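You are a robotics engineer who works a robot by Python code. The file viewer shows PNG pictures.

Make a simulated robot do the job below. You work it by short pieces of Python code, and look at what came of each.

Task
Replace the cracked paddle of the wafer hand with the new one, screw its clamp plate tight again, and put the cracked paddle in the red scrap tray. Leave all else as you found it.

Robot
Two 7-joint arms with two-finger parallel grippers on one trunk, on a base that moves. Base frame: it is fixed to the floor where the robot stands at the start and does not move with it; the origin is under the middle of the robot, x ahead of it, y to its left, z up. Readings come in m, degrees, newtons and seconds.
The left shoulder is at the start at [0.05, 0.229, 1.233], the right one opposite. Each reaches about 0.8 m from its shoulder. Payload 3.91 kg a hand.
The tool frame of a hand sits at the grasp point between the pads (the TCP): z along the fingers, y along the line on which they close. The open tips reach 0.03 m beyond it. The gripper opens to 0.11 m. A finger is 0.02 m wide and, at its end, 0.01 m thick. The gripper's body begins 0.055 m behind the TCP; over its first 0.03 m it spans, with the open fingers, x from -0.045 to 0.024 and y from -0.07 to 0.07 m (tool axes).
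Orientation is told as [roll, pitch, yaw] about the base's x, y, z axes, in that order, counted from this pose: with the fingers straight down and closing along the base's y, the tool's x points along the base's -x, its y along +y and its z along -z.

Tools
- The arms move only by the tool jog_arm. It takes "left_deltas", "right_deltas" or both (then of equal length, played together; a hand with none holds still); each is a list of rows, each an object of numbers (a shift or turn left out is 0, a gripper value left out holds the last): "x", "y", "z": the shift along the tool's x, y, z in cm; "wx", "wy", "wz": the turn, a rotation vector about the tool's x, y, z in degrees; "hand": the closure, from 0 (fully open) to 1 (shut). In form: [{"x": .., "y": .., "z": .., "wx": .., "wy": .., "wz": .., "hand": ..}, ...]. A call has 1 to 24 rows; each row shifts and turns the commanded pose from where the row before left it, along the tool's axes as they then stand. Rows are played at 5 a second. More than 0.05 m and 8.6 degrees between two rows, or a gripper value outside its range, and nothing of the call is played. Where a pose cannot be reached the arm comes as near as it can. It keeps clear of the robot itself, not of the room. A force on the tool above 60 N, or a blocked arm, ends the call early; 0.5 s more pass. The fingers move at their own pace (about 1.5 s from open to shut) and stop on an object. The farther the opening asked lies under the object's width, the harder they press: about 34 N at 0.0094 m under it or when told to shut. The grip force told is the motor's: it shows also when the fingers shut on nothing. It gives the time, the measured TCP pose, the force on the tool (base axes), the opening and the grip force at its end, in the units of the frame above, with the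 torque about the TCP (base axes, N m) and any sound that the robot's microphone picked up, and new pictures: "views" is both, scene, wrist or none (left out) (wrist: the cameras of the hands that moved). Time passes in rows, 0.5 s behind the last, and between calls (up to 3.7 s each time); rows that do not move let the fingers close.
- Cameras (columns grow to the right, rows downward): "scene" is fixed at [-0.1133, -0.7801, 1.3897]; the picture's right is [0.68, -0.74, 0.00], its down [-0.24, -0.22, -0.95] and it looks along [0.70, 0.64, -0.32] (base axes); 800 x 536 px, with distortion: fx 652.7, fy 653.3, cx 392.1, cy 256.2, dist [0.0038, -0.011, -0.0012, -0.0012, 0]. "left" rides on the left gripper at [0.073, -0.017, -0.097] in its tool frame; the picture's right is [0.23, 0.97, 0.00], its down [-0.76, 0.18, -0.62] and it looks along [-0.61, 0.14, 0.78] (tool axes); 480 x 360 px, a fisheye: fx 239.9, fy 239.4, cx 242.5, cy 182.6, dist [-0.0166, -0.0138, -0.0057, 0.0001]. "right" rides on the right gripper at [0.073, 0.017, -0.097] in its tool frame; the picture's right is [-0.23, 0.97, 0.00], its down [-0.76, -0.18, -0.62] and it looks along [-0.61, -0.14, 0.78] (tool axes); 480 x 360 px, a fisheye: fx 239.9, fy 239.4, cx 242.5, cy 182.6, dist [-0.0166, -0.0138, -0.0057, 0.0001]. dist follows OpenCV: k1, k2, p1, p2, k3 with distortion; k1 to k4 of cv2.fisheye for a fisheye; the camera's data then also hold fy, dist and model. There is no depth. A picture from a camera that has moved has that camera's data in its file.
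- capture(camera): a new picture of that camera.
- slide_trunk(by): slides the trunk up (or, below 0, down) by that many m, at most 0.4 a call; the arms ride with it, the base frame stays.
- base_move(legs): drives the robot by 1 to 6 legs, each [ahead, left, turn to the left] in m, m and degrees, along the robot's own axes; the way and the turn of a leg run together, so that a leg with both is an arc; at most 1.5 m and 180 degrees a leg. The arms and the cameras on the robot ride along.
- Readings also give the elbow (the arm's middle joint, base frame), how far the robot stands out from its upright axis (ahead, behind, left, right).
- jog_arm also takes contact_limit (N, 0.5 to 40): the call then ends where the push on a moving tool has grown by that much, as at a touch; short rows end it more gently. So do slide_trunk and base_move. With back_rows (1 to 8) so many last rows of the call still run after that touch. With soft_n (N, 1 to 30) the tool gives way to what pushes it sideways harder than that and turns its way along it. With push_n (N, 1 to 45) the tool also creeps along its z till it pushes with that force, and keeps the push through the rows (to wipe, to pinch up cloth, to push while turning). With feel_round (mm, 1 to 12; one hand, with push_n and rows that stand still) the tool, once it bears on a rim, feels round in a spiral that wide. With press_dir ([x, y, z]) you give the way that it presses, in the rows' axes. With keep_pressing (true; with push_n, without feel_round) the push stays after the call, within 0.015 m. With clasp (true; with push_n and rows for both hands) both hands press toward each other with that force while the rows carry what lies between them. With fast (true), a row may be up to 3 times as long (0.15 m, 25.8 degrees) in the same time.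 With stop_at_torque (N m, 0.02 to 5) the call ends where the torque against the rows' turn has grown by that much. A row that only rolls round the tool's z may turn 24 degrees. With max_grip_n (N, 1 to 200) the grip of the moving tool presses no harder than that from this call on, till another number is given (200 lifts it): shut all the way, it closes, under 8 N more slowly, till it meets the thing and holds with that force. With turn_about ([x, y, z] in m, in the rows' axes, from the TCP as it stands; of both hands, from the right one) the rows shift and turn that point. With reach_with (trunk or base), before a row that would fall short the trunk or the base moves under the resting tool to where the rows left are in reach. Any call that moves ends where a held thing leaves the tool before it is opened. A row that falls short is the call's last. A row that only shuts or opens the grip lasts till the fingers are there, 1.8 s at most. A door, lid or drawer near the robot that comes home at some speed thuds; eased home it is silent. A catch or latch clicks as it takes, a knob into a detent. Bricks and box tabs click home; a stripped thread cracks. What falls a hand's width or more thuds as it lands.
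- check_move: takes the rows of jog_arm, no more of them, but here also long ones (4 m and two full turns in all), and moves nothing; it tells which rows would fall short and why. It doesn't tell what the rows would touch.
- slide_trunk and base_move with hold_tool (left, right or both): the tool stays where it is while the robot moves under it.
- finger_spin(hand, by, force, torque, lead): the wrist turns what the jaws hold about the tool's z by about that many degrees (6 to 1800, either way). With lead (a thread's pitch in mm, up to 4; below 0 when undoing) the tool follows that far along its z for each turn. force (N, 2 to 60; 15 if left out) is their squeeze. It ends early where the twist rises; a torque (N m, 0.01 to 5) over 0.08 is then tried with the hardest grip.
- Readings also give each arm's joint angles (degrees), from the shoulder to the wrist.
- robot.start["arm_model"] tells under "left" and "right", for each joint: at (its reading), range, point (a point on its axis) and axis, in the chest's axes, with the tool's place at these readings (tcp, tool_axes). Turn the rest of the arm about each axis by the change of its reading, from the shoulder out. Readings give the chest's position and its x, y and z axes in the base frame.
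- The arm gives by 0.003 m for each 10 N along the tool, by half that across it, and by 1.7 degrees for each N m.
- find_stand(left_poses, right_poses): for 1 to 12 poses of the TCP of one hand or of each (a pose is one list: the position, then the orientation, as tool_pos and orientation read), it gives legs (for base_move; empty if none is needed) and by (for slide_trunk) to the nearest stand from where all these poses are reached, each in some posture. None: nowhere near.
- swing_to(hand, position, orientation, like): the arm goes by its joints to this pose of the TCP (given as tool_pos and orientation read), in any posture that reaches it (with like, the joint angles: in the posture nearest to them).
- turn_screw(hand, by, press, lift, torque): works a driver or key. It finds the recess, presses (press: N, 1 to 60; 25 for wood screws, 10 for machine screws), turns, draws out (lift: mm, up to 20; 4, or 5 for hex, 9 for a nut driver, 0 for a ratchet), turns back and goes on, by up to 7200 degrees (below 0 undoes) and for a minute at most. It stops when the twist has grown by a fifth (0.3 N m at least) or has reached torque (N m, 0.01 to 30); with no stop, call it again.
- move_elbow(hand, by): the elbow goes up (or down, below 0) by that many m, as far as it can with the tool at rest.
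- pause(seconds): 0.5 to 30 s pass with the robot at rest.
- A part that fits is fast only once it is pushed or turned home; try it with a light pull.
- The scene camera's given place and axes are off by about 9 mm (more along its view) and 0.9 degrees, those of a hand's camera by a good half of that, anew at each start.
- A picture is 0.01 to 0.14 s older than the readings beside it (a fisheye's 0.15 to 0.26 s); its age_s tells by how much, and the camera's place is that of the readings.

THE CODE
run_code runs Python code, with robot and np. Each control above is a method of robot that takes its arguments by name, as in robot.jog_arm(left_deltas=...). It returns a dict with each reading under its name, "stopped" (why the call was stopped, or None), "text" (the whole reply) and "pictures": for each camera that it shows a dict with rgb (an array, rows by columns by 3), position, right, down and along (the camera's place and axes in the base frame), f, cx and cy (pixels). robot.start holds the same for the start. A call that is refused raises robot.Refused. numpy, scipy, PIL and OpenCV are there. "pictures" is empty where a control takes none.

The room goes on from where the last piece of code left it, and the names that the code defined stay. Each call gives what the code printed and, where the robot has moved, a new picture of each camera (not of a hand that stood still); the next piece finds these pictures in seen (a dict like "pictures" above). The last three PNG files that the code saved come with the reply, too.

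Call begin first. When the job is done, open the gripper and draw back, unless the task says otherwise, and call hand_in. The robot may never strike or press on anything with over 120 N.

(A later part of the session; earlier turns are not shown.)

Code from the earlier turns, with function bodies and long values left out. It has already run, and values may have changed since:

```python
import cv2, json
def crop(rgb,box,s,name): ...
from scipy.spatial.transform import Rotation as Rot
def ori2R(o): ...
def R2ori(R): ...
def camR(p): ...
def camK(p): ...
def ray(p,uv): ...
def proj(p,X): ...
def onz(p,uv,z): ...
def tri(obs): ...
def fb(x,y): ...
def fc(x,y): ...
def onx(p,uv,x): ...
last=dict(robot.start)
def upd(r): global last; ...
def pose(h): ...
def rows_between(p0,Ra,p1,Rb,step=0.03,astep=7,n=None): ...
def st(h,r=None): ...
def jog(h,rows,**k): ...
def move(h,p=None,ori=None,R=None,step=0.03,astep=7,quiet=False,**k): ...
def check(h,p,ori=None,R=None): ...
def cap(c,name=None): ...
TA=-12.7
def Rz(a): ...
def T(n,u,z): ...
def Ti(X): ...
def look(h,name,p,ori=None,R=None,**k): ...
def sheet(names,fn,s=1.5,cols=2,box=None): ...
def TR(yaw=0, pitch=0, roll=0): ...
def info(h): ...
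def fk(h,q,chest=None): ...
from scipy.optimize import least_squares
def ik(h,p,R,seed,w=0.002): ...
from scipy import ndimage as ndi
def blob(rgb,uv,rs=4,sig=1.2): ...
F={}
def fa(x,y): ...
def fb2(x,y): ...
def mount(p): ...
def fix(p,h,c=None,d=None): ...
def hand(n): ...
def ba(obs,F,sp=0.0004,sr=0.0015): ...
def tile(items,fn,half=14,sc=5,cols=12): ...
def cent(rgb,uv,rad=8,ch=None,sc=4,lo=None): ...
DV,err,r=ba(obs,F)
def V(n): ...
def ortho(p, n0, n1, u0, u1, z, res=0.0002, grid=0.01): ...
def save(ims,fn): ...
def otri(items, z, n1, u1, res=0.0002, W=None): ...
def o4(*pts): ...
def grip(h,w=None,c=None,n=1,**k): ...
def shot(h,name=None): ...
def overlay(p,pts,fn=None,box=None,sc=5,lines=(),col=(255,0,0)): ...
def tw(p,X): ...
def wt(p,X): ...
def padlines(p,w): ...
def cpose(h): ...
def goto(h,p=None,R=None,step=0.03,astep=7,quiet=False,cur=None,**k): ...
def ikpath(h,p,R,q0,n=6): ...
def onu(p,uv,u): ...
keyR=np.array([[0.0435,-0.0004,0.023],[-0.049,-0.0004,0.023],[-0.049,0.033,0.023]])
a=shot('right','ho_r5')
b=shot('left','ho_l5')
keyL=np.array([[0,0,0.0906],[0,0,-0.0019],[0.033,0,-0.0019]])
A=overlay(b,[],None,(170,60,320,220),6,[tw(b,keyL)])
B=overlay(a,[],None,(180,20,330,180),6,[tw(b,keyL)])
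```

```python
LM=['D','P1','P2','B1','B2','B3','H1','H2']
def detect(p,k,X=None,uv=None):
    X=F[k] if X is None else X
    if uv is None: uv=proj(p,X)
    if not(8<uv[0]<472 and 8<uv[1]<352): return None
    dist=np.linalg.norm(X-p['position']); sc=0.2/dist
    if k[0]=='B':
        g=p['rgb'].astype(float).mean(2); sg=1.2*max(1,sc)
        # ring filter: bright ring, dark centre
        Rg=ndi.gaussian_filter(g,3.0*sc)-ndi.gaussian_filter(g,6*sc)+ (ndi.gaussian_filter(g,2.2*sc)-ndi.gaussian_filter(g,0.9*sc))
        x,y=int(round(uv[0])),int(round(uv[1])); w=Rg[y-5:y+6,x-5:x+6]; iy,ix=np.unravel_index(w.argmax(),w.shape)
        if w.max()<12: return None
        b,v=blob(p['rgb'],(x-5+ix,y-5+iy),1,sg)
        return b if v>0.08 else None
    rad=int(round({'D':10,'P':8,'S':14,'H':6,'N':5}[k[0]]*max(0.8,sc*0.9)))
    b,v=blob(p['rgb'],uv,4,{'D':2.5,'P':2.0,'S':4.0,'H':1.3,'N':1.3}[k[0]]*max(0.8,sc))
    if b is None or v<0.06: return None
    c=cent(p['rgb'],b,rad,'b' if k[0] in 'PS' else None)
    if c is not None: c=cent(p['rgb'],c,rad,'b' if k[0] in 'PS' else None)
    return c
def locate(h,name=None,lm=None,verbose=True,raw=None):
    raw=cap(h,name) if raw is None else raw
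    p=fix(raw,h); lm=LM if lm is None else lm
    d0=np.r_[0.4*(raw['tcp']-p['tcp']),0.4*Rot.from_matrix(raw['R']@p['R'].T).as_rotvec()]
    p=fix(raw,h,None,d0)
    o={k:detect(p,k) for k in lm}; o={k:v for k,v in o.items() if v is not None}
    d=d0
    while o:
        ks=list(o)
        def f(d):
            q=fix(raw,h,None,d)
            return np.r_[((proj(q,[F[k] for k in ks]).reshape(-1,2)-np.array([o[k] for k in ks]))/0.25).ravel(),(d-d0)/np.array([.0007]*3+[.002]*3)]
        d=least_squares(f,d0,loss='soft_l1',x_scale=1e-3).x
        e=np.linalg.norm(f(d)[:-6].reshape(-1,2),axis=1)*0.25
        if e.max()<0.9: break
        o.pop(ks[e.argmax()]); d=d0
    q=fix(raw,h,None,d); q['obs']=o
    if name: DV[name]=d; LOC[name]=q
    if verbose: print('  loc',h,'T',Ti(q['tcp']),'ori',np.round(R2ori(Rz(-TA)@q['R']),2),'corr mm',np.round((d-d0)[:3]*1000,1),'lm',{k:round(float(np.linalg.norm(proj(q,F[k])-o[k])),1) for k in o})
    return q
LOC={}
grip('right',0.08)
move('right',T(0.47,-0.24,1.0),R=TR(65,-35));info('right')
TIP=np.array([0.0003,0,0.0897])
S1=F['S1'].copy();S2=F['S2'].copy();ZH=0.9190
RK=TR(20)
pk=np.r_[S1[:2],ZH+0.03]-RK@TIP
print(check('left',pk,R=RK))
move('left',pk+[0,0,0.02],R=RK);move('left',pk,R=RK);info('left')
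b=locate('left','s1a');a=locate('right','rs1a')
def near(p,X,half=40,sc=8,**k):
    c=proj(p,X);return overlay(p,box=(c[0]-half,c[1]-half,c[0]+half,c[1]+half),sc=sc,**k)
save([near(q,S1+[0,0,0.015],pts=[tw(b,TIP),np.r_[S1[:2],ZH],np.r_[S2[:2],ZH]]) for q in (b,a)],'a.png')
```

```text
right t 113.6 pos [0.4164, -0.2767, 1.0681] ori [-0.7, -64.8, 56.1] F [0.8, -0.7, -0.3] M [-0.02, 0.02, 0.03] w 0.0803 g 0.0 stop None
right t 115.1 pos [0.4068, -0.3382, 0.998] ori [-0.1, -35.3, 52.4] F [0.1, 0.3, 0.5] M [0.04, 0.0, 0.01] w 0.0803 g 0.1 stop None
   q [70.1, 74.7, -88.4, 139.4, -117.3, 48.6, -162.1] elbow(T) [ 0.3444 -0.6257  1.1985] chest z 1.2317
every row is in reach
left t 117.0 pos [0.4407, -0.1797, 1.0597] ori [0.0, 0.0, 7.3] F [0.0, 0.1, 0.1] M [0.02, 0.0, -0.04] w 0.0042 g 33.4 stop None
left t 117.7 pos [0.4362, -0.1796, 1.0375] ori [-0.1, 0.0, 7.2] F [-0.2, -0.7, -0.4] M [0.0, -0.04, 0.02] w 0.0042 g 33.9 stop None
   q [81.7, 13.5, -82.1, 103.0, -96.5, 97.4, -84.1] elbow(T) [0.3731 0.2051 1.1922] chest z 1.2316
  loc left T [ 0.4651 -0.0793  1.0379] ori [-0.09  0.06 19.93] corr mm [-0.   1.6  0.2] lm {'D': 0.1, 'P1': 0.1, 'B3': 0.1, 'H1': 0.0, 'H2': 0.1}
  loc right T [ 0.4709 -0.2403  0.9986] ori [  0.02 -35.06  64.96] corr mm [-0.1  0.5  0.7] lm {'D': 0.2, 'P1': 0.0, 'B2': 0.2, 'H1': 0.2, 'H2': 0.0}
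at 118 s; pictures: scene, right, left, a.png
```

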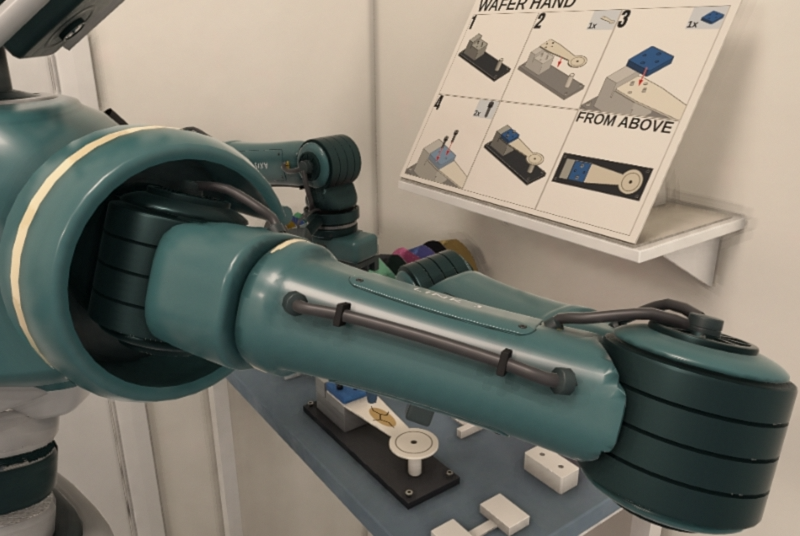

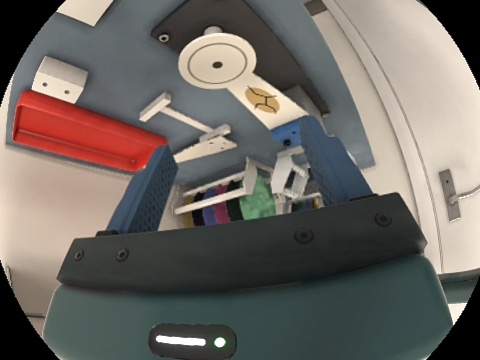

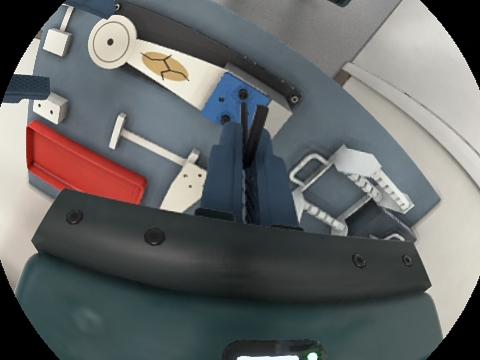

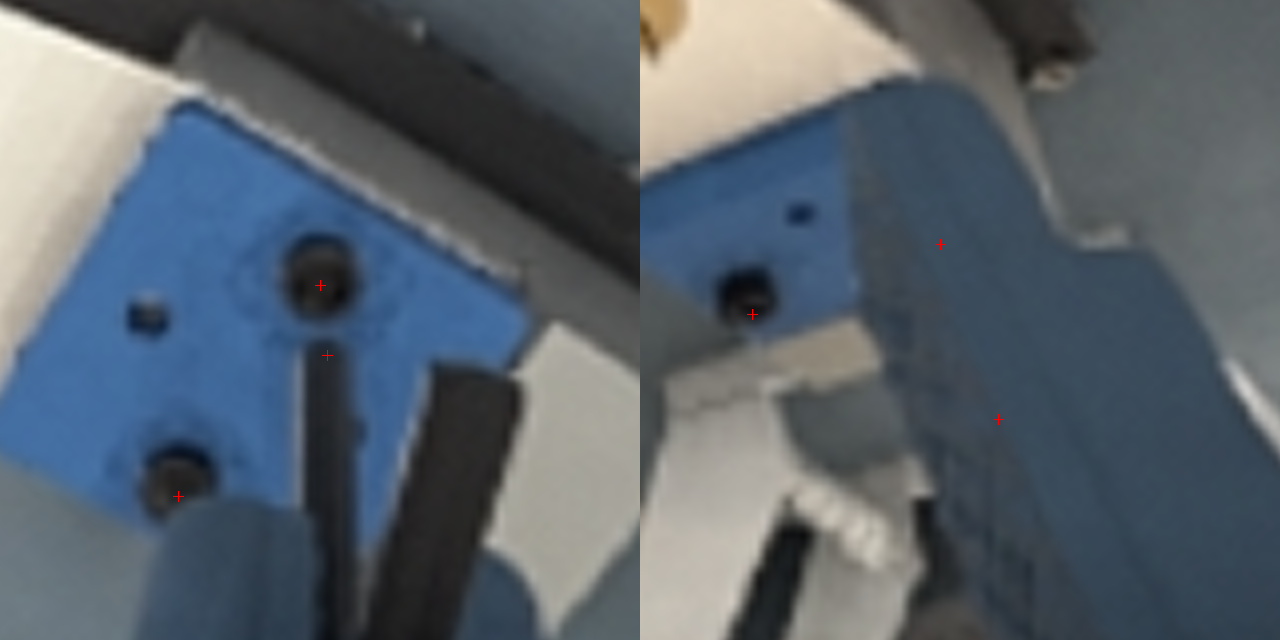

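```python
grip('right',0.11)
move('right',T(0.445,-0.215,0.985),R=TR(65,-25));info('right')
def tipto(S,dz,R,name=None,it=2):
    for i in range(it):
        b=locate('left',verbose=False)
        tgt=np.r_[S[:2],ZH+dz]-R@TIP
        err=tgt-b['tcp']
        if i>0 and np.linalg.norm(tw(b,TIP)-np.r_[S[:2],ZH+dz])<0.0005: break
        goto('left',tgt,R,step=0.01,cur=(b['tcp'],b['R']),quiet=True)
    b=locate('left',name); print('tip err mm (T)',np.round(Ti(tw(b,TIP)-np.r_[S[:2],ZH])*1000,1)); st('left')
    return b
b=tipto(S1,0.007,RK,'s1b')
a=locate('right','rs1b')
save([near(q,S1+[0,0,0.005],pts=[tw(b,TIP),np.r_[S1[:2],ZH],np.r_[S2[:2],ZH]],half=30,sc=12) for q in (b,a)],'a.png')
```

```text
right t 118.6 pos [0.4065, -0.3382, 0.9979] ori [0.1, -35.0, 52.2] F [-0.1, 0.1, -0.3] M [-0.04, 0.01, 0.03] w 0.11 g 0.0 stop None
right t 120.1 pos [0.3872, -0.3078, 0.9835] ori [-0.3, -25.1, 52.5] F [0.7, 0.2, -0.2] M [-0.02, -0.02, -0.01] w 0.11 g 0.1 stop None
   q [74.9, 62.9, -92.4, 140.6, -119.0, 63.2, -150.4] elbow(T) [ 0.3981 -0.5862  1.1851] chest z 1.227
  loc left T [ 0.467  -0.0782  1.0154] ori [ 0.1  -0.19 20.41] corr mm [0.4 0.3 1.5] lm {'D': 0.1, 'P1': 0.1, 'B3': 0.1, 'H1': 0.2, 'H2': 0.1}
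tip err mm (T) [0.2 1.1 6.7]
left t 122.1 pos [0.4383, -0.1791, 1.0136] ori [0.1, -0.2, 7.5] F [-0.1, 0.0, -0.1] M [-0.04, -0.03, 0.02] w 0.0042 g 34.2 stop None
  loc right T [ 0.4445 -0.2158  0.9841] ori [ -0.29 -25.19  65.11] corr mm [-0.4 -0.1  0.6] lm {'D': 0.2, 'P1': 0.4, 'P2': 0.2, 'B1': 0.1, 'B2': 0.3, 'H1': 0.3, 'H2': 0.1}
at 122 s; pictures: scene, right, left, a.png
```

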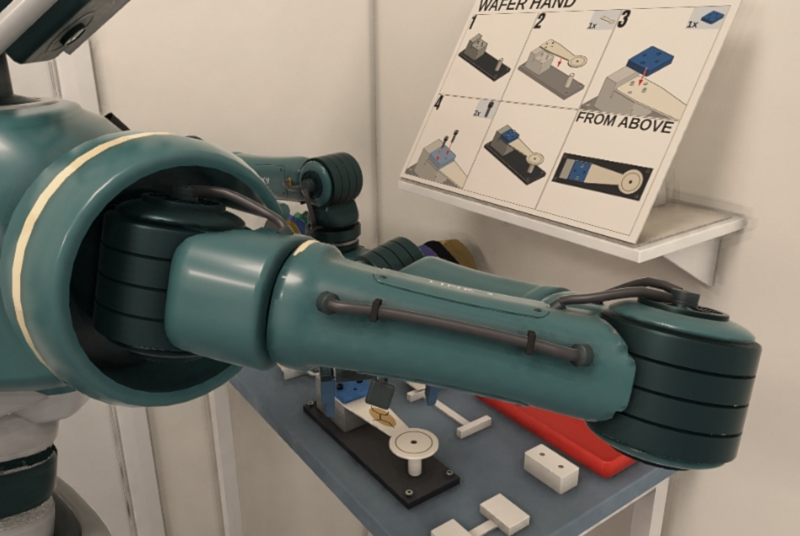

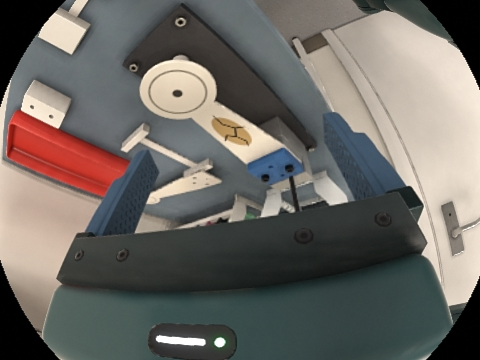

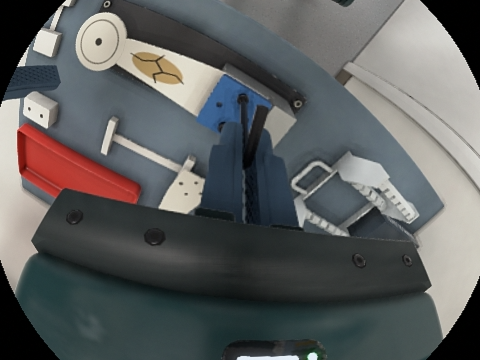

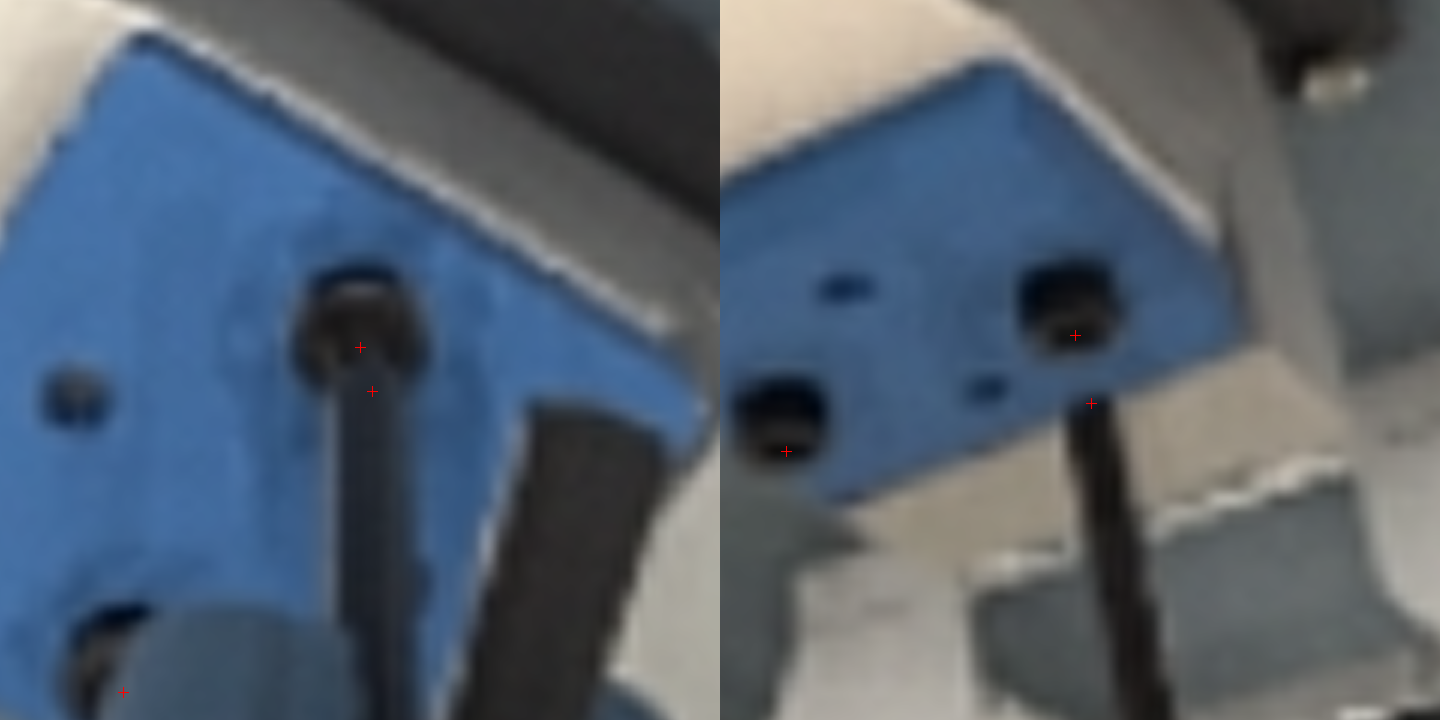

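```python
move('right',T(0.447,-0.235,0.985),R=TR(68,-25))
def shift(h,dT,**k):
    R=pose(h)[1]; d=R.T@T(*dT)*100
    n=max(1,int(np.ceil(np.linalg.norm(d)/k.pop('per',2.0))))
    return jog(h,[dict(x=d[0]/n,y=d[1]/n,z=d[2]/n)]*n+[{}],**k)
shift('left',(0,-0.0008,0))
b=locate('left'); print(np.round(Ti(tw(b,TIP)-np.r_[S1[:2],ZH])*1000,1))
r=upd(robot.turn_screw(hand='left',by=-360,press=10,lift=5)); print(r['text'])
```

```text
right t 122.8 pos [0.384, -0.3277, 0.9852] ori [0.2, -25.2, 55.2] F [0.6, 0.5, 0.3] M [0.01, 0.02, 0.0] w 0.11 g 0.1 stop None
  loc left T [ 0.4673 -0.0801  1.0153] ori [ 0.08 -0.19 20.19] corr mm [-0.9  0.1  0.1] lm {'D': 0.1, 'P1': 0.1, 'B3': 0.0, 'H1': 0.1, 'H2': 0.1}
[ 0.5 -0.8  6.6]
time_s: 166.8
left_tool_pos: [0.438, -0.1805, 1.0096]
left_orientation: [-0.4, 0.3, -124.3]
left_ft_force: [0.1, -0.4, 0.0]
left_moment: [0.0, -0.01, -0.05]
left_width: 0.0042
left_grasp_force: 34.0
left_joint angles: [74.2, 12.4, -78.2, 102.1, -103.5, 101.6, 142.5]
left_elbow: [0.4038, 0.1104, 1.147]
right_tool_pos: [0.3839, -0.3276, 0.9857]
right_orientation: [0.2, -25.2, 55.2]
right_ft_force: [-0.6, -0.1, -0.4]
right_moment: [0.02, -0.01, 0.02]
right_width: 0.11
right_grasp_force: 0.0
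right_joint angles: [75.6, 68.3, -92.2, 140.7, -114.1, 60.5, -159.3]
right_elbow: [0.2361, -0.6742, 1.1925]
trunk travel left (down, up): [-0.447, 0.056]
robot x, y, heading: [0.0552, -0.1638, -0.1]
stands out: [0.442, 0.295, 0.33, 0.566]
chest position: [0.0556, -0.1647, 1.2266]
chest axes: [[1.0, -0.0015, 0.0], [0.0015, 1.0, 0.0], [0.0, 0.0, 1.0]]
turned: -359.0
at 167 s; pictures: scene, right, left
```

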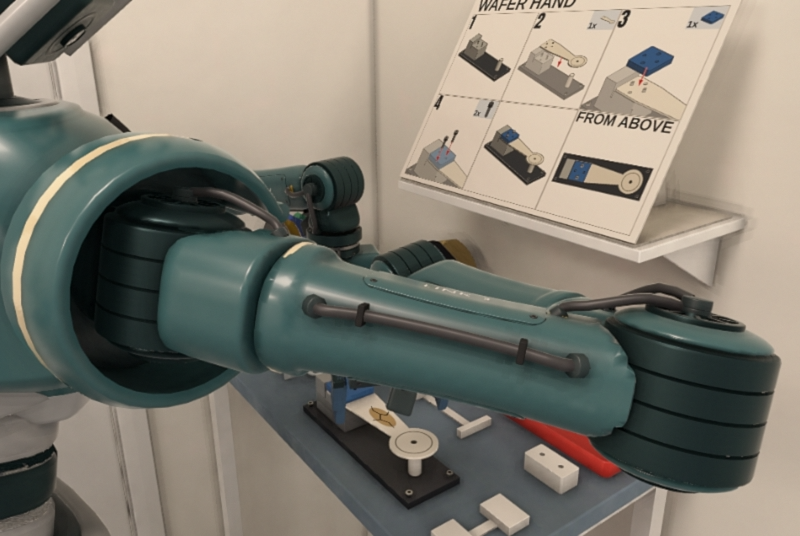

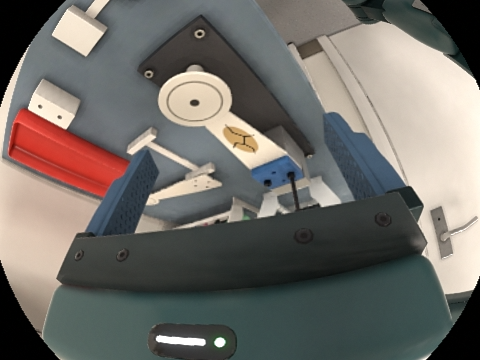

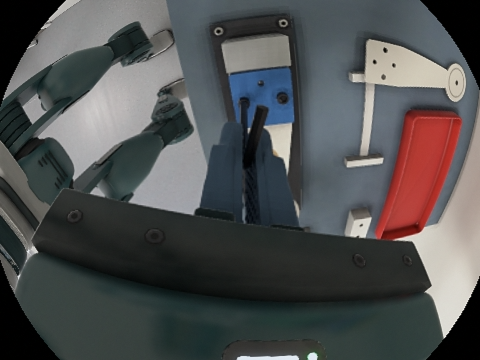

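```python
b=locate('left','s1c');a=locate('right','rs1c')
print(np.round(Ti(tw(b,TIP)-np.r_[S1[:2],ZH])*1000,1))
save([near(q,S1+[0,0,0.005],pts=[tw(b,TIP),np.r_[S1[:2],ZH],np.r_[S2[:2],ZH]],half=30,sc=12,lines=[tw(b,keyL)] if q is b else []) for q in (b,a)],'a.png')
```

```text
loc left T [ 0.4668 -0.0798  1.0099] ori [  -0.38    0.31 -111.44] corr mm [-0.2 -0.6  0.4] lm {'P2': 0.0, 'B3': 0.1, 'H2': 0.2}
  loc right T [ 0.4463 -0.2359  0.9862] ori [  0.16 -25.19  67.86] corr mm [-0.4  0.2  0.1] lm {'D': 0.3, 'P1': 0.1, 'P2': 0.5, 'B1': 0.2, 'B2': 0.3, 'H1': 0.1, 'H2': 0.0}
[-0.2  0.3  1.2]
at 167 s; pictures: a.png
```

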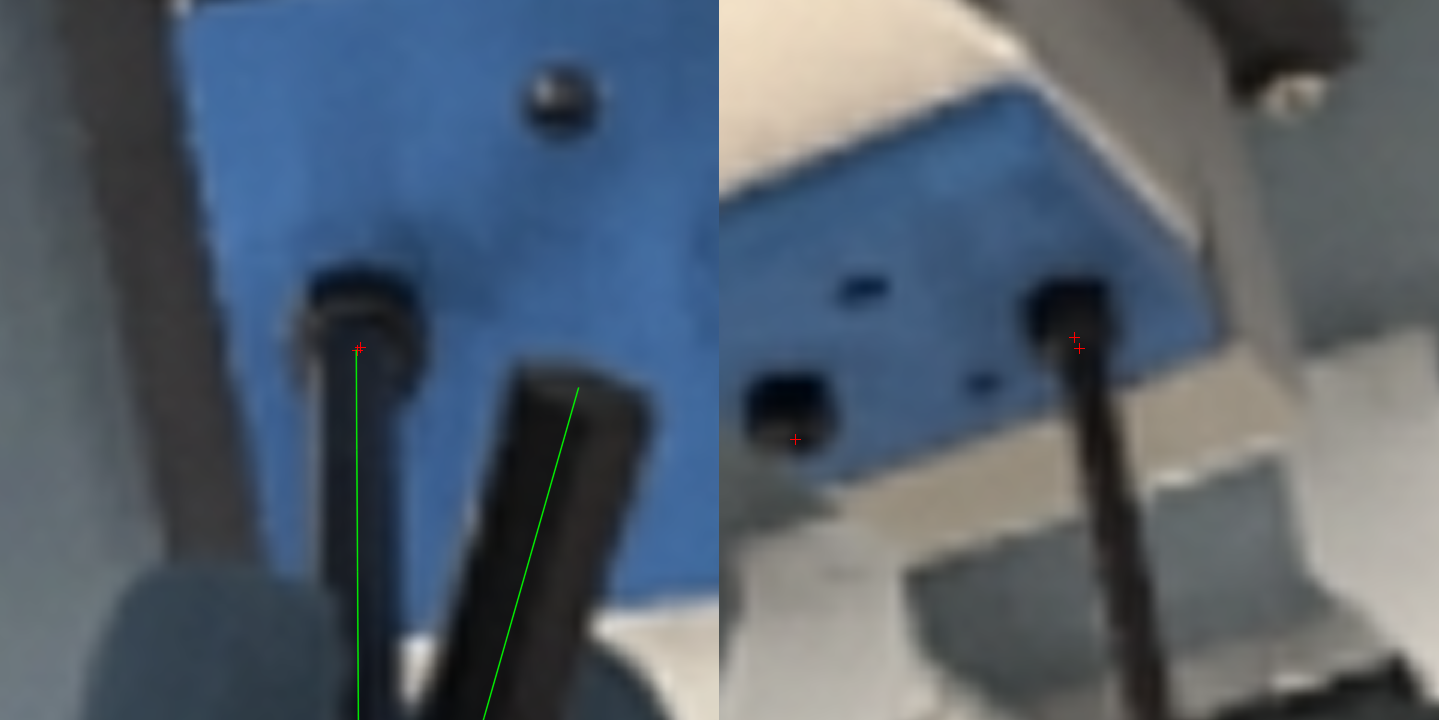

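```python
F['B4']=T(0.5135,-0.0178,0.866)
shift('left',(0,0,0.01),per=0.5)
LM=['D','P1','P2','B1','B2','B3','B4','H1','H2','N1','N2','N3','N4']
Rn=TR(-111.4)
goto('left',np.r_[S2[:2],ZH+0.011]-Rn@TIP,Rn,step=0.01,quiet=True)
b=tipto(S2,0.006,Rn,'s2a');a=locate('right','rs2a')
save([near(q,S2+[0,0,0.005],pts=[tw(b,TIP),np.r_[S1[:2],ZH],np.r_[S2[:2],ZH]],half=30,sc=12) for q in (b,a)],'a.png')
```

```text
loc left T [ 0.4986 -0.08    1.0108] ori [   0.57   -0.07 -111.44] corr mm [-0.1  0.8  2.8] lm {'P1': 0.3, 'P2': 0.3, 'B3': 0.2, 'N1': 0.5, 'N2': 0.3, 'N4': 0.8}
tip err mm (T) [ 0.8 -1.2  2.1]
left t 170.2 pos [0.4688, -0.1888, 1.0075] ori [0.6, -0.1, -124.2] F [-0.2, -0.2, 2.0] M [0.04, 0.02, 0.02] w 0.0042 g 33.8 stop None
  loc right T [ 0.4461 -0.236   0.9861] ori [  0.17 -25.1   67.9 ] corr mm [-0.4  0.2  0.1] lm {'D': 0.1, 'P1': 0.1, 'B1': 0.2, 'B2': 0.3, 'H1': 0.2, 'H2': 0.1}
at 170 s; pictures: scene, left, a.png
```

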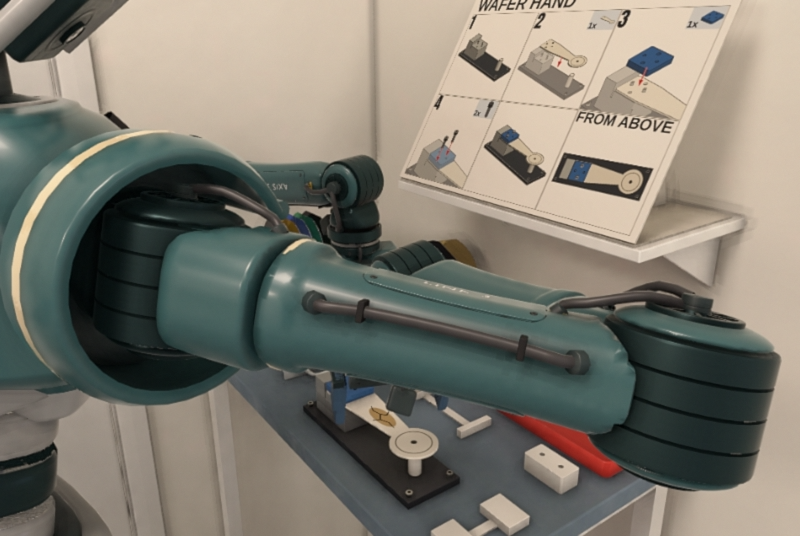

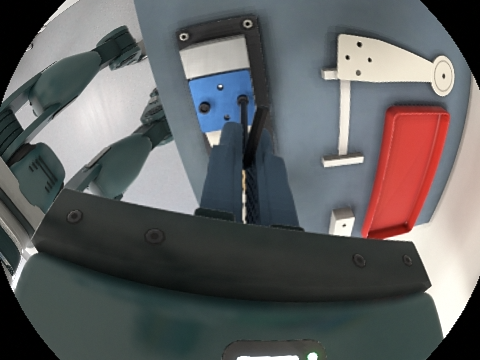

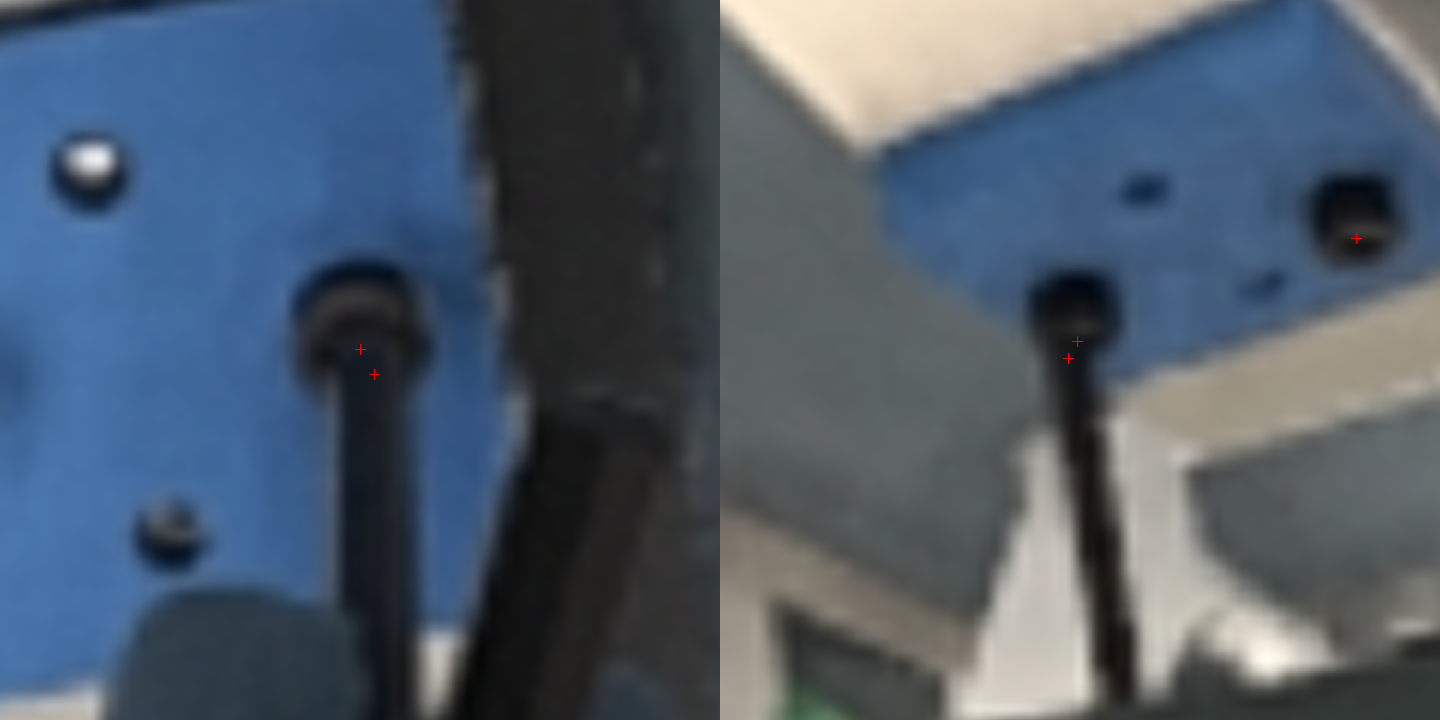

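```python
LM=['D','P1','P2','B1','B2','B3','H1','H2']
shift('left',(0,0,0.006),per=0.3);st('left')
b=locate('left');e=Ti(tw(b,TIP)-np.r_[S2[:2],ZH]);print(e*1000)
if np.hypot(e[0],e[1])>0.0008:
    shift('left',(-e[0]*0.8,-e[1]*0.8,0))
b=locate('left');e=Ti(tw(b,TIP)-np.r_[S2[:2],ZH]);print(e*1000)
a=locate('right')
save([near(q,S2+[0,0,0.005],pts=[tw(b,TIP),np.r_[S1[:2],ZH],np.r_[S2[:2],ZH]],half=30,sc=12) for q in (b,a)],'a.png')
if np.hypot(e[0],e[1])<0.0015 and 0.003<e[2]<0.01:
    r=upd(robot.turn_screw(hand='left',by=-360,press=10,lift=5)); st('left');info('left');print(r['text'][r['text'].find('chest axes'):])
```

```text
left t 170.9 pos [0.4691, -0.1877, 1.0136] ori [0.5, -0.2, -124.2] F [-0.8, 0.3, -0.5] M [0.01, -0.04, -0.02] w 0.0042 g 33.8 stop None
  loc left T [ 0.4991 -0.0805  1.0112] ori [   0.35   -0.17 -111.51] corr mm [-0.5 -0.5 -2.5] lm {'P1': 0.3, 'P2': 0.1, 'B3': 0.2, 'H2': 0.1}
[ 0.8422 -1.7251  2.4878]
  loc left T [ 0.4988 -0.0806  1.0135] ori [   0.45   -0.23 -111.53] corr mm [-0.4 -2.   0.3] lm {'P1': 0.1, 'P2': 0.2, 'B3': 0.0, 'H2': 0.1}
[ 0.6582 -1.8801  4.8317]
  loc right T [ 0.4463 -0.2359  0.986 ] ori [  0.16 -25.13  67.87] corr mm [-0.4  0.2  0.1] lm {'D': 0.2, 'P1': 0.3, 'P2': 0.5, 'B1': 0.2, 'B2': 0.2, 'H1': 0.2, 'H2': 0.1}
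at 171 s; pictures: scene, left, a.png
```

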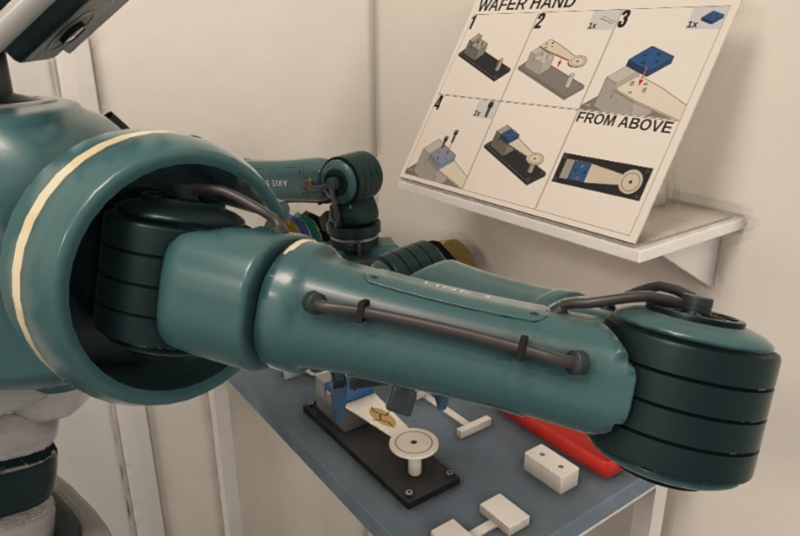

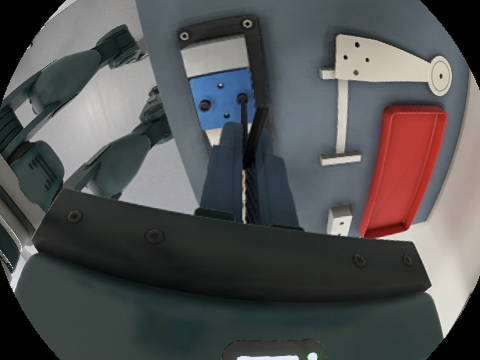

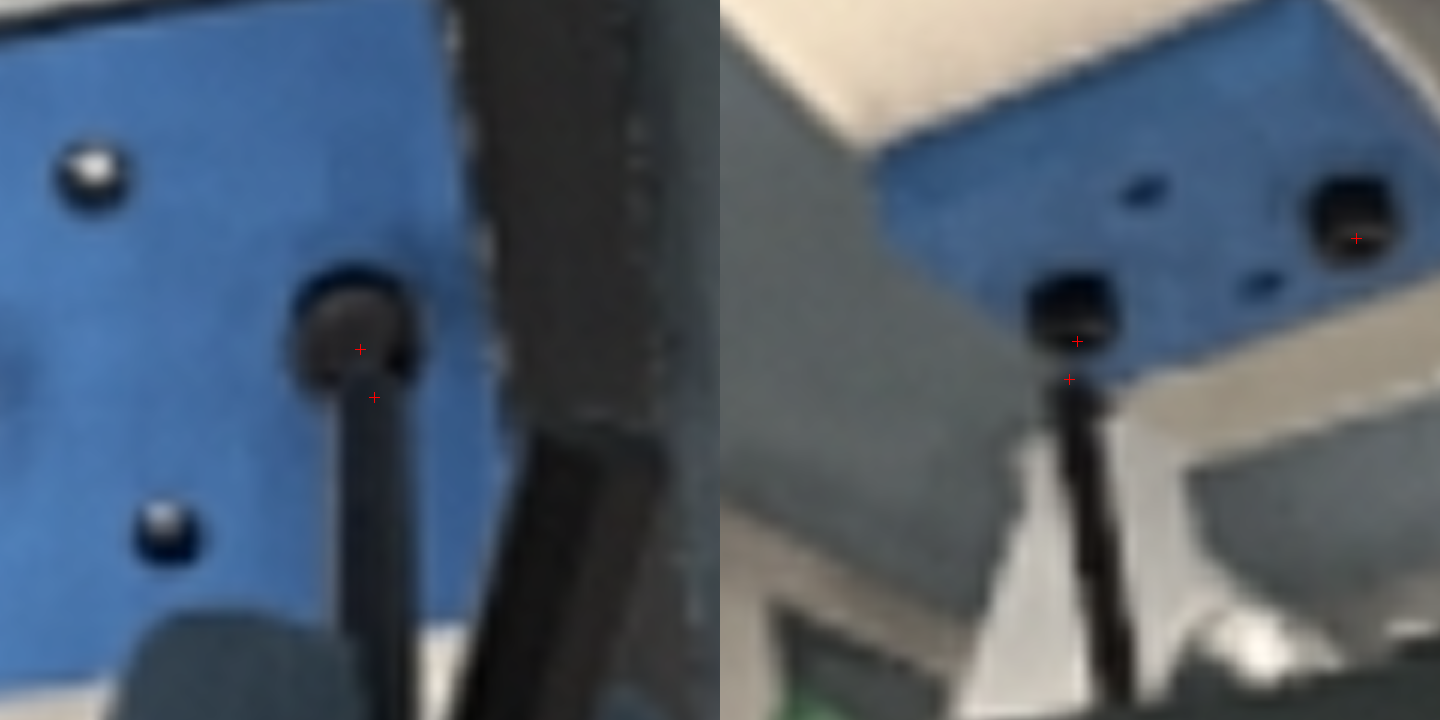

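```python
def track(p0,p1,X,half=14):
    c=proj(p0,X); x,y=int(c[0]),int(c[1])
    g0=p0['rgb'].astype(np.float32).mean(2);g1=p1['rgb'].astype(np.float32).mean(2)
    M=np.array([[1,0,x-half],[0,1,y-half]],np.float32)
    _,M=cv2.findTransformECC(g0[y-half:y+half,x-half:x+half],g1,M,cv2.MOTION_TRANSLATION,(3,50,1e-5),None,3)
    d=M[:,2]-[x-half,y-half]
    return -Ti(onz(p0,c+d,X[2])-X)[:2]*1000
p0=locate('left')
for d in [(0,0,0),(0,0.001,0),(0,0.001,0),(0,0,0),(0,-0.001,0),(-0.001,0,0),(0,0.001,0)]:
    shift('left',d); upd(robot.pause(seconds=0.5)); p1=shot('left')
    print(d,'seen',np.round(track(p0,p1,F['S1']),2),np.round(track(p0,p1,F['P2'],10),2),'read',np.round(Ti(pose('left')[0])*1000,1),'cam',np.round(Ti(p1['tcp'])*1000,1),last['left_orientation'],'fk',np.round(Ti(fk('left',last['left_joint angles'])[0])*1000,1))
```

```text
loc left T [ 0.4988 -0.0805  1.0135] ori [   0.45   -0.23 -111.53] corr mm [-0.4 -1.9  0.3] lm {'P1': 0.1, 'P2': 0.2, 'B3': 0.0, 'H2': 0.1}
(0, 0, 0) seen [-0.31  1.27] [-0.25  1.42] read [ 498.2  -78.6 1012.7] cam [ 499.2  -78.4 1013.4] [0.5, -0.2, -124.2] fk [ 498.   -79.4 1012.5]
(0, 0.001, 0) seen [-1.29  2.  ] [-0.98  2.1 ] read [ 496.8  -77.7 1012.3] cam [ 497.9  -77.9 1012.6] [0.5, -0.2, -124.2] fk [ 497.3  -78.8 1012.6]
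Traceback (most recent call last):
  File "code42", line 12, in <module>
    print(d,'seen',np.round(track(p0,p1,F['S1']),2),np.round(track(p0,p1,F['P2'],10),2),'read',np.round(Ti(pose('left')[0])*1000,1),'cam',np.round(Ti(p1['tcp'])*1000,1),last['left_orientation'],'fk',np.round(Ti(fk('left',last['left_joint angles'])[0])*1000,1))
                                                             ~~~~~^^^^^^^^^^^^^^^^^^
  File "code42", line 6, in track
    _,M=cv2.findTransformECC(g0[y-half:y+half,x-half:x+half],g1,M,cv2.MOTION_TRANSLATION,(3,50,1e-5),None,3)
        ~~~~~~~~~~~~~~~~~~~~^^^^^^^^^^^^^^^^^^^^^^^^^^^^^^^^^^^^^^^^^^^^^^^^^^^^^^^^^^^^^^^^^^^^^^^^^^^^^^^^
cv2.error: OpenCV(4.12.0) /io/opencv/modules/video/src/ecc.cpp:589: error: (-7:Iterations do not converge) The algorithm stopped before its convergence. The correlation is going to be minimized. Images may be uncorrelated or non-overlapped in function 'findTransformECC'
at 174 s; pictures: scene
```

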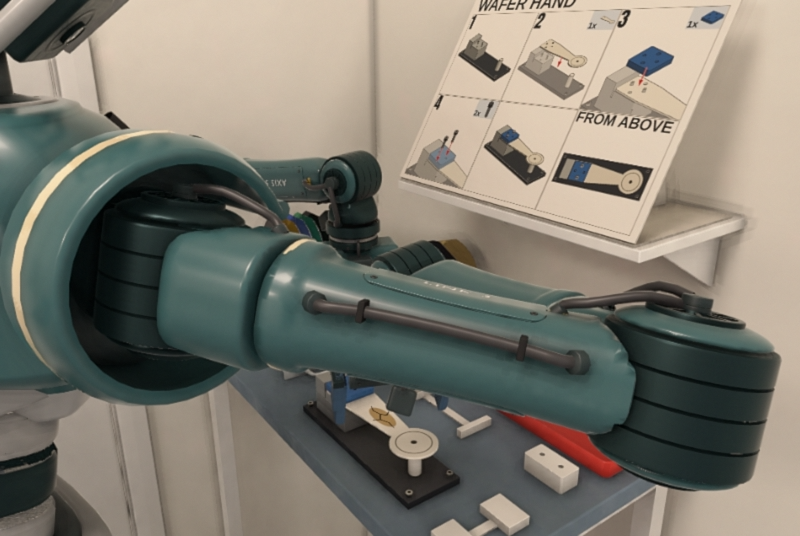

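```python
_cap=cap
def cap(c,name=None):
    if not last.get('_paused')==last['time_s']:
        upd(robot.pause(seconds=0.6)); last['_paused']=last['time_s']
    return _cap(c,name)
for i in range(3):
    b=locate('left');e=Ti(tw(b,TIP)-np.r_[S2[:2],ZH]);print(e*1000)
    if np.hypot(e[0],e[1])<0.0007 and e[2]>0.004: break
    shift('left',(-e[0],-e[1],0.006-e[2]))
b=locate('left');e=Ti(tw(b,TIP)-np.r_[S2[:2],ZH]);print(e*1000)
a=locate('right')
save([near(q,S2+[0,0,0.005],pts=[tw(b,TIP),np.r_[S1[:2],ZH],np.r_[S2[:2],ZH]],half=30,sc=12) for q in (b,a)],'a.png')
if np.hypot(e[0],e[1])<0.0015 and 0.003<e[2]<0.01:
    r=upd(robot.turn_screw(hand='left',by=-360,press=10,lift=5)); st('left');info('left');print(r['text'][r['text'].find('chest axes'):])
```

```text
loc left T [ 0.4984 -0.0775  1.0137] ori [   0.41   -0.23 -111.49] corr mm [0.3 0.1 0.2] lm {'P2': 0.0, 'B3': 0.1, 'H2': 0.1}
[0.2241 1.1521 5.0176]
  loc left T [ 0.4983 -0.0791  1.0148] ori [   0.48   -0.21 -111.53] corr mm [-0.4 -0.3  0.5] lm {'P1': 0.1, 'P2': 0.1, 'B3': 0.1, 'H2': 0.1}
[ 0.2633 -0.4432  6.1307]
  loc left T [ 0.4983 -0.0791  1.0149] ori [   0.47   -0.21 -111.53] corr mm [-0.4 -0.3  0.6] lm {'P1': 0.1, 'P2': 0.1, 'B3': 0.1, 'H2': 0.1}
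[ 0.2797 -0.4502  6.1749]
  loc right T [ 0.4461 -0.2359  0.9861] ori [  0.17 -25.1   67.9 ] corr mm [-0.5  0.2  0.2] lm {'D': 0.1, 'P1': 0.1, 'B1': 0.1, 'B2': 0.3, 'H1': 0.2, 'H2': 0.0}
left t 245.3 pos [0.4691, -0.1852, 1.0097] ori [0.1, -0.3, 176.2] F [-0.2, -0.3, -0.2] M [0.01, 0.02, -0.04] w 0.0042 g 33.9 stop None
   q [79.1, 11.7, -82.7, 94.7, -100.0, 95.8, 78.2] elbow(T) [0.3756 0.1928 1.1747] chest z 1.2281
chest axes: [[1.0, -0.0015, 0.0], [0.0015, 1.0, 0.0001], [0.0, -0.0001, 1.0]]
turned: -359.0
at 245 s; pictures: scene, left, a.png
```

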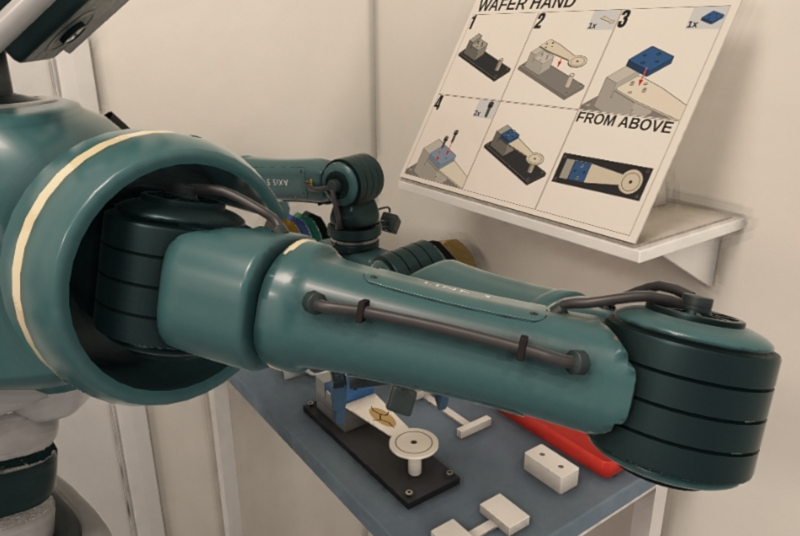

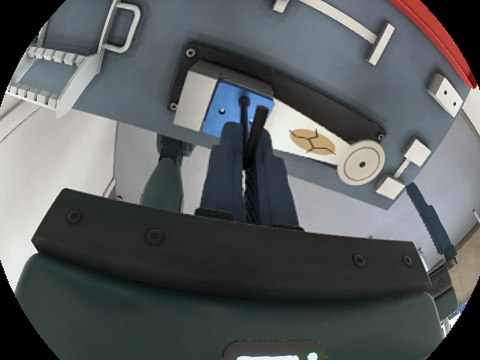

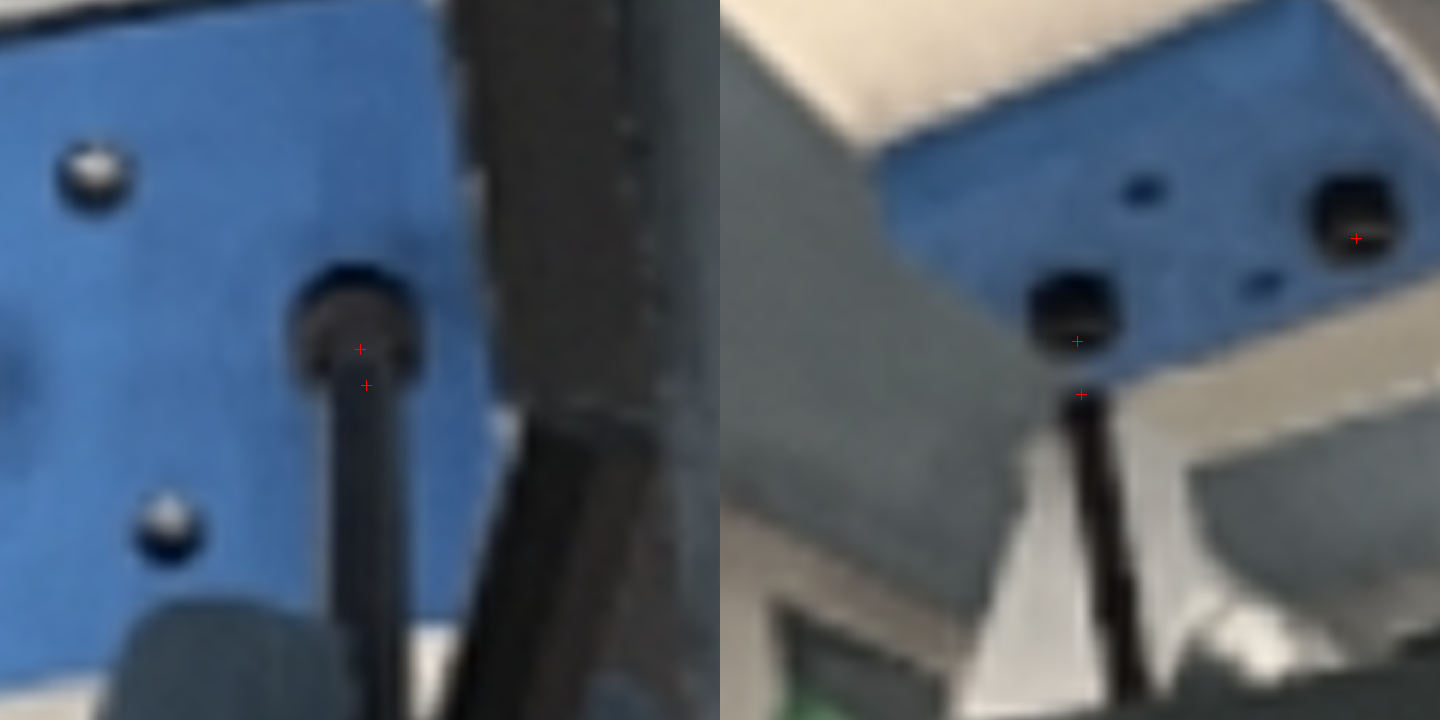

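```python
shift('left',(0,0,0.012),per=0.4); shift('left',(-0.02,0,0.04))
def unwind(h,target):
    d=target-last[h+'_joint angles'][6]
    d=d if h=='left' else -d   # yaw change, degrees about +z
    n=int(np.ceil(abs(d)/15)); 
    if n: jog(h,[dict(wz=-d/n)]*n+[{}])
    st(h);info(h)
unwind('left',-95)
def park_left():
    move('left',T(0.51,-0.03,1.13),R=TR(0,-25));info('left')
    move('left',T(0.53,0.0,1.14),R=TR(0,-50));info('left')
    if last['left_elbow'][2]>1.09: upd(robot.move_elbow(hand='left',by=1.07-last['left_elbow'][2]));info('left')
    move('left',T(0.54,0.04,1.145),R=TR(3,-60));info('left')
    if last['left_elbow'][2]>1.05: upd(robot.move_elbow(hand='left',by=1.03-last['left_elbow'][2]));info('left')
    move('left',T(0.545,0.085,1.145),R=TR(8,-60));info('left')
park_left()
```

```text
left t 250.2 pos [0.4488, -0.1802, 1.0612] ori [-0.3, 0.1, -1.6] F [0.3, -1.1, -0.5] M [-0.03, -0.01, -0.02] w 0.0042 g 34.0 stop None
   q [87.0, 13.3, -82.5, 100.1, -91.6, 97.0, -95.0] elbow(T) [0.3786 0.2047 1.2141] chest z 1.2292
left t 251.5 pos [0.4915, -0.1417, 1.1294] ori [0.3, -25.3, -12.7] F [-0.2, -0.4, 0.0] M [0.02, 0.01, 0.0] w 0.0042 g 33.7 stop None
   q [94.8, 23.9, -81.0, 113.2, -106.3, 92.6, -104.7] elbow(T) [0.3507 0.2542 1.2575] chest z 1.2292
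left t 252.7 pos [0.5174, -0.1166, 1.1404] ori [-0.4, -49.4, -12.8] F [0.4, -0.1, 0.8] M [-0.01, 0.04, -0.01] w 0.0042 g 33.5 stop None
   q [93.4, 32.8, -85.6, 126.1, -132.8, 85.0, -98.5] elbow(T) [0.3207 0.2951 1.2434] chest z 1.2292
   q [55.6, 17.7, -48.1, 126.1, -155.3, 107.9, -129.3] elbow(T) [0.3197 0.2186 1.0738] chest z 1.2298
left t 255.0 pos [0.5343, -0.0801, 1.1449] ori [0.2, -60.6, -9.9] F [-0.1, -0.2, -1.5] M [0.02, 0.02, -0.04] w 0.0042 g 34.6 stop None
   q [56.3, 29.8, -53.2, 131.0, -161.5, 96.3, -123.1] elbow(T) [0.2893 0.2739 1.0871] chest z 1.2266
   q [52.5, 27.3, -49.6, 130.9, -163.8, 97.5, -127.0] elbow(T) [0.2878 0.2643 1.0684] chest z 1.229
left t 256.5 pos [0.5507, -0.0361, 1.1441] ori [-0.1, -59.9, -4.3] F [0.3, -0.8, 0.3] M [0.0, 0.0, 0.02] w 0.0042 g 33.6 stop None
   q [56.2, 35.9, -51.2, 129.9, -159.6, 94.6, -121.6] elbow(T) [0.2685 0.3015 1.096 ] chest z 1.2292
at 256 s; pictures: scene, left
```

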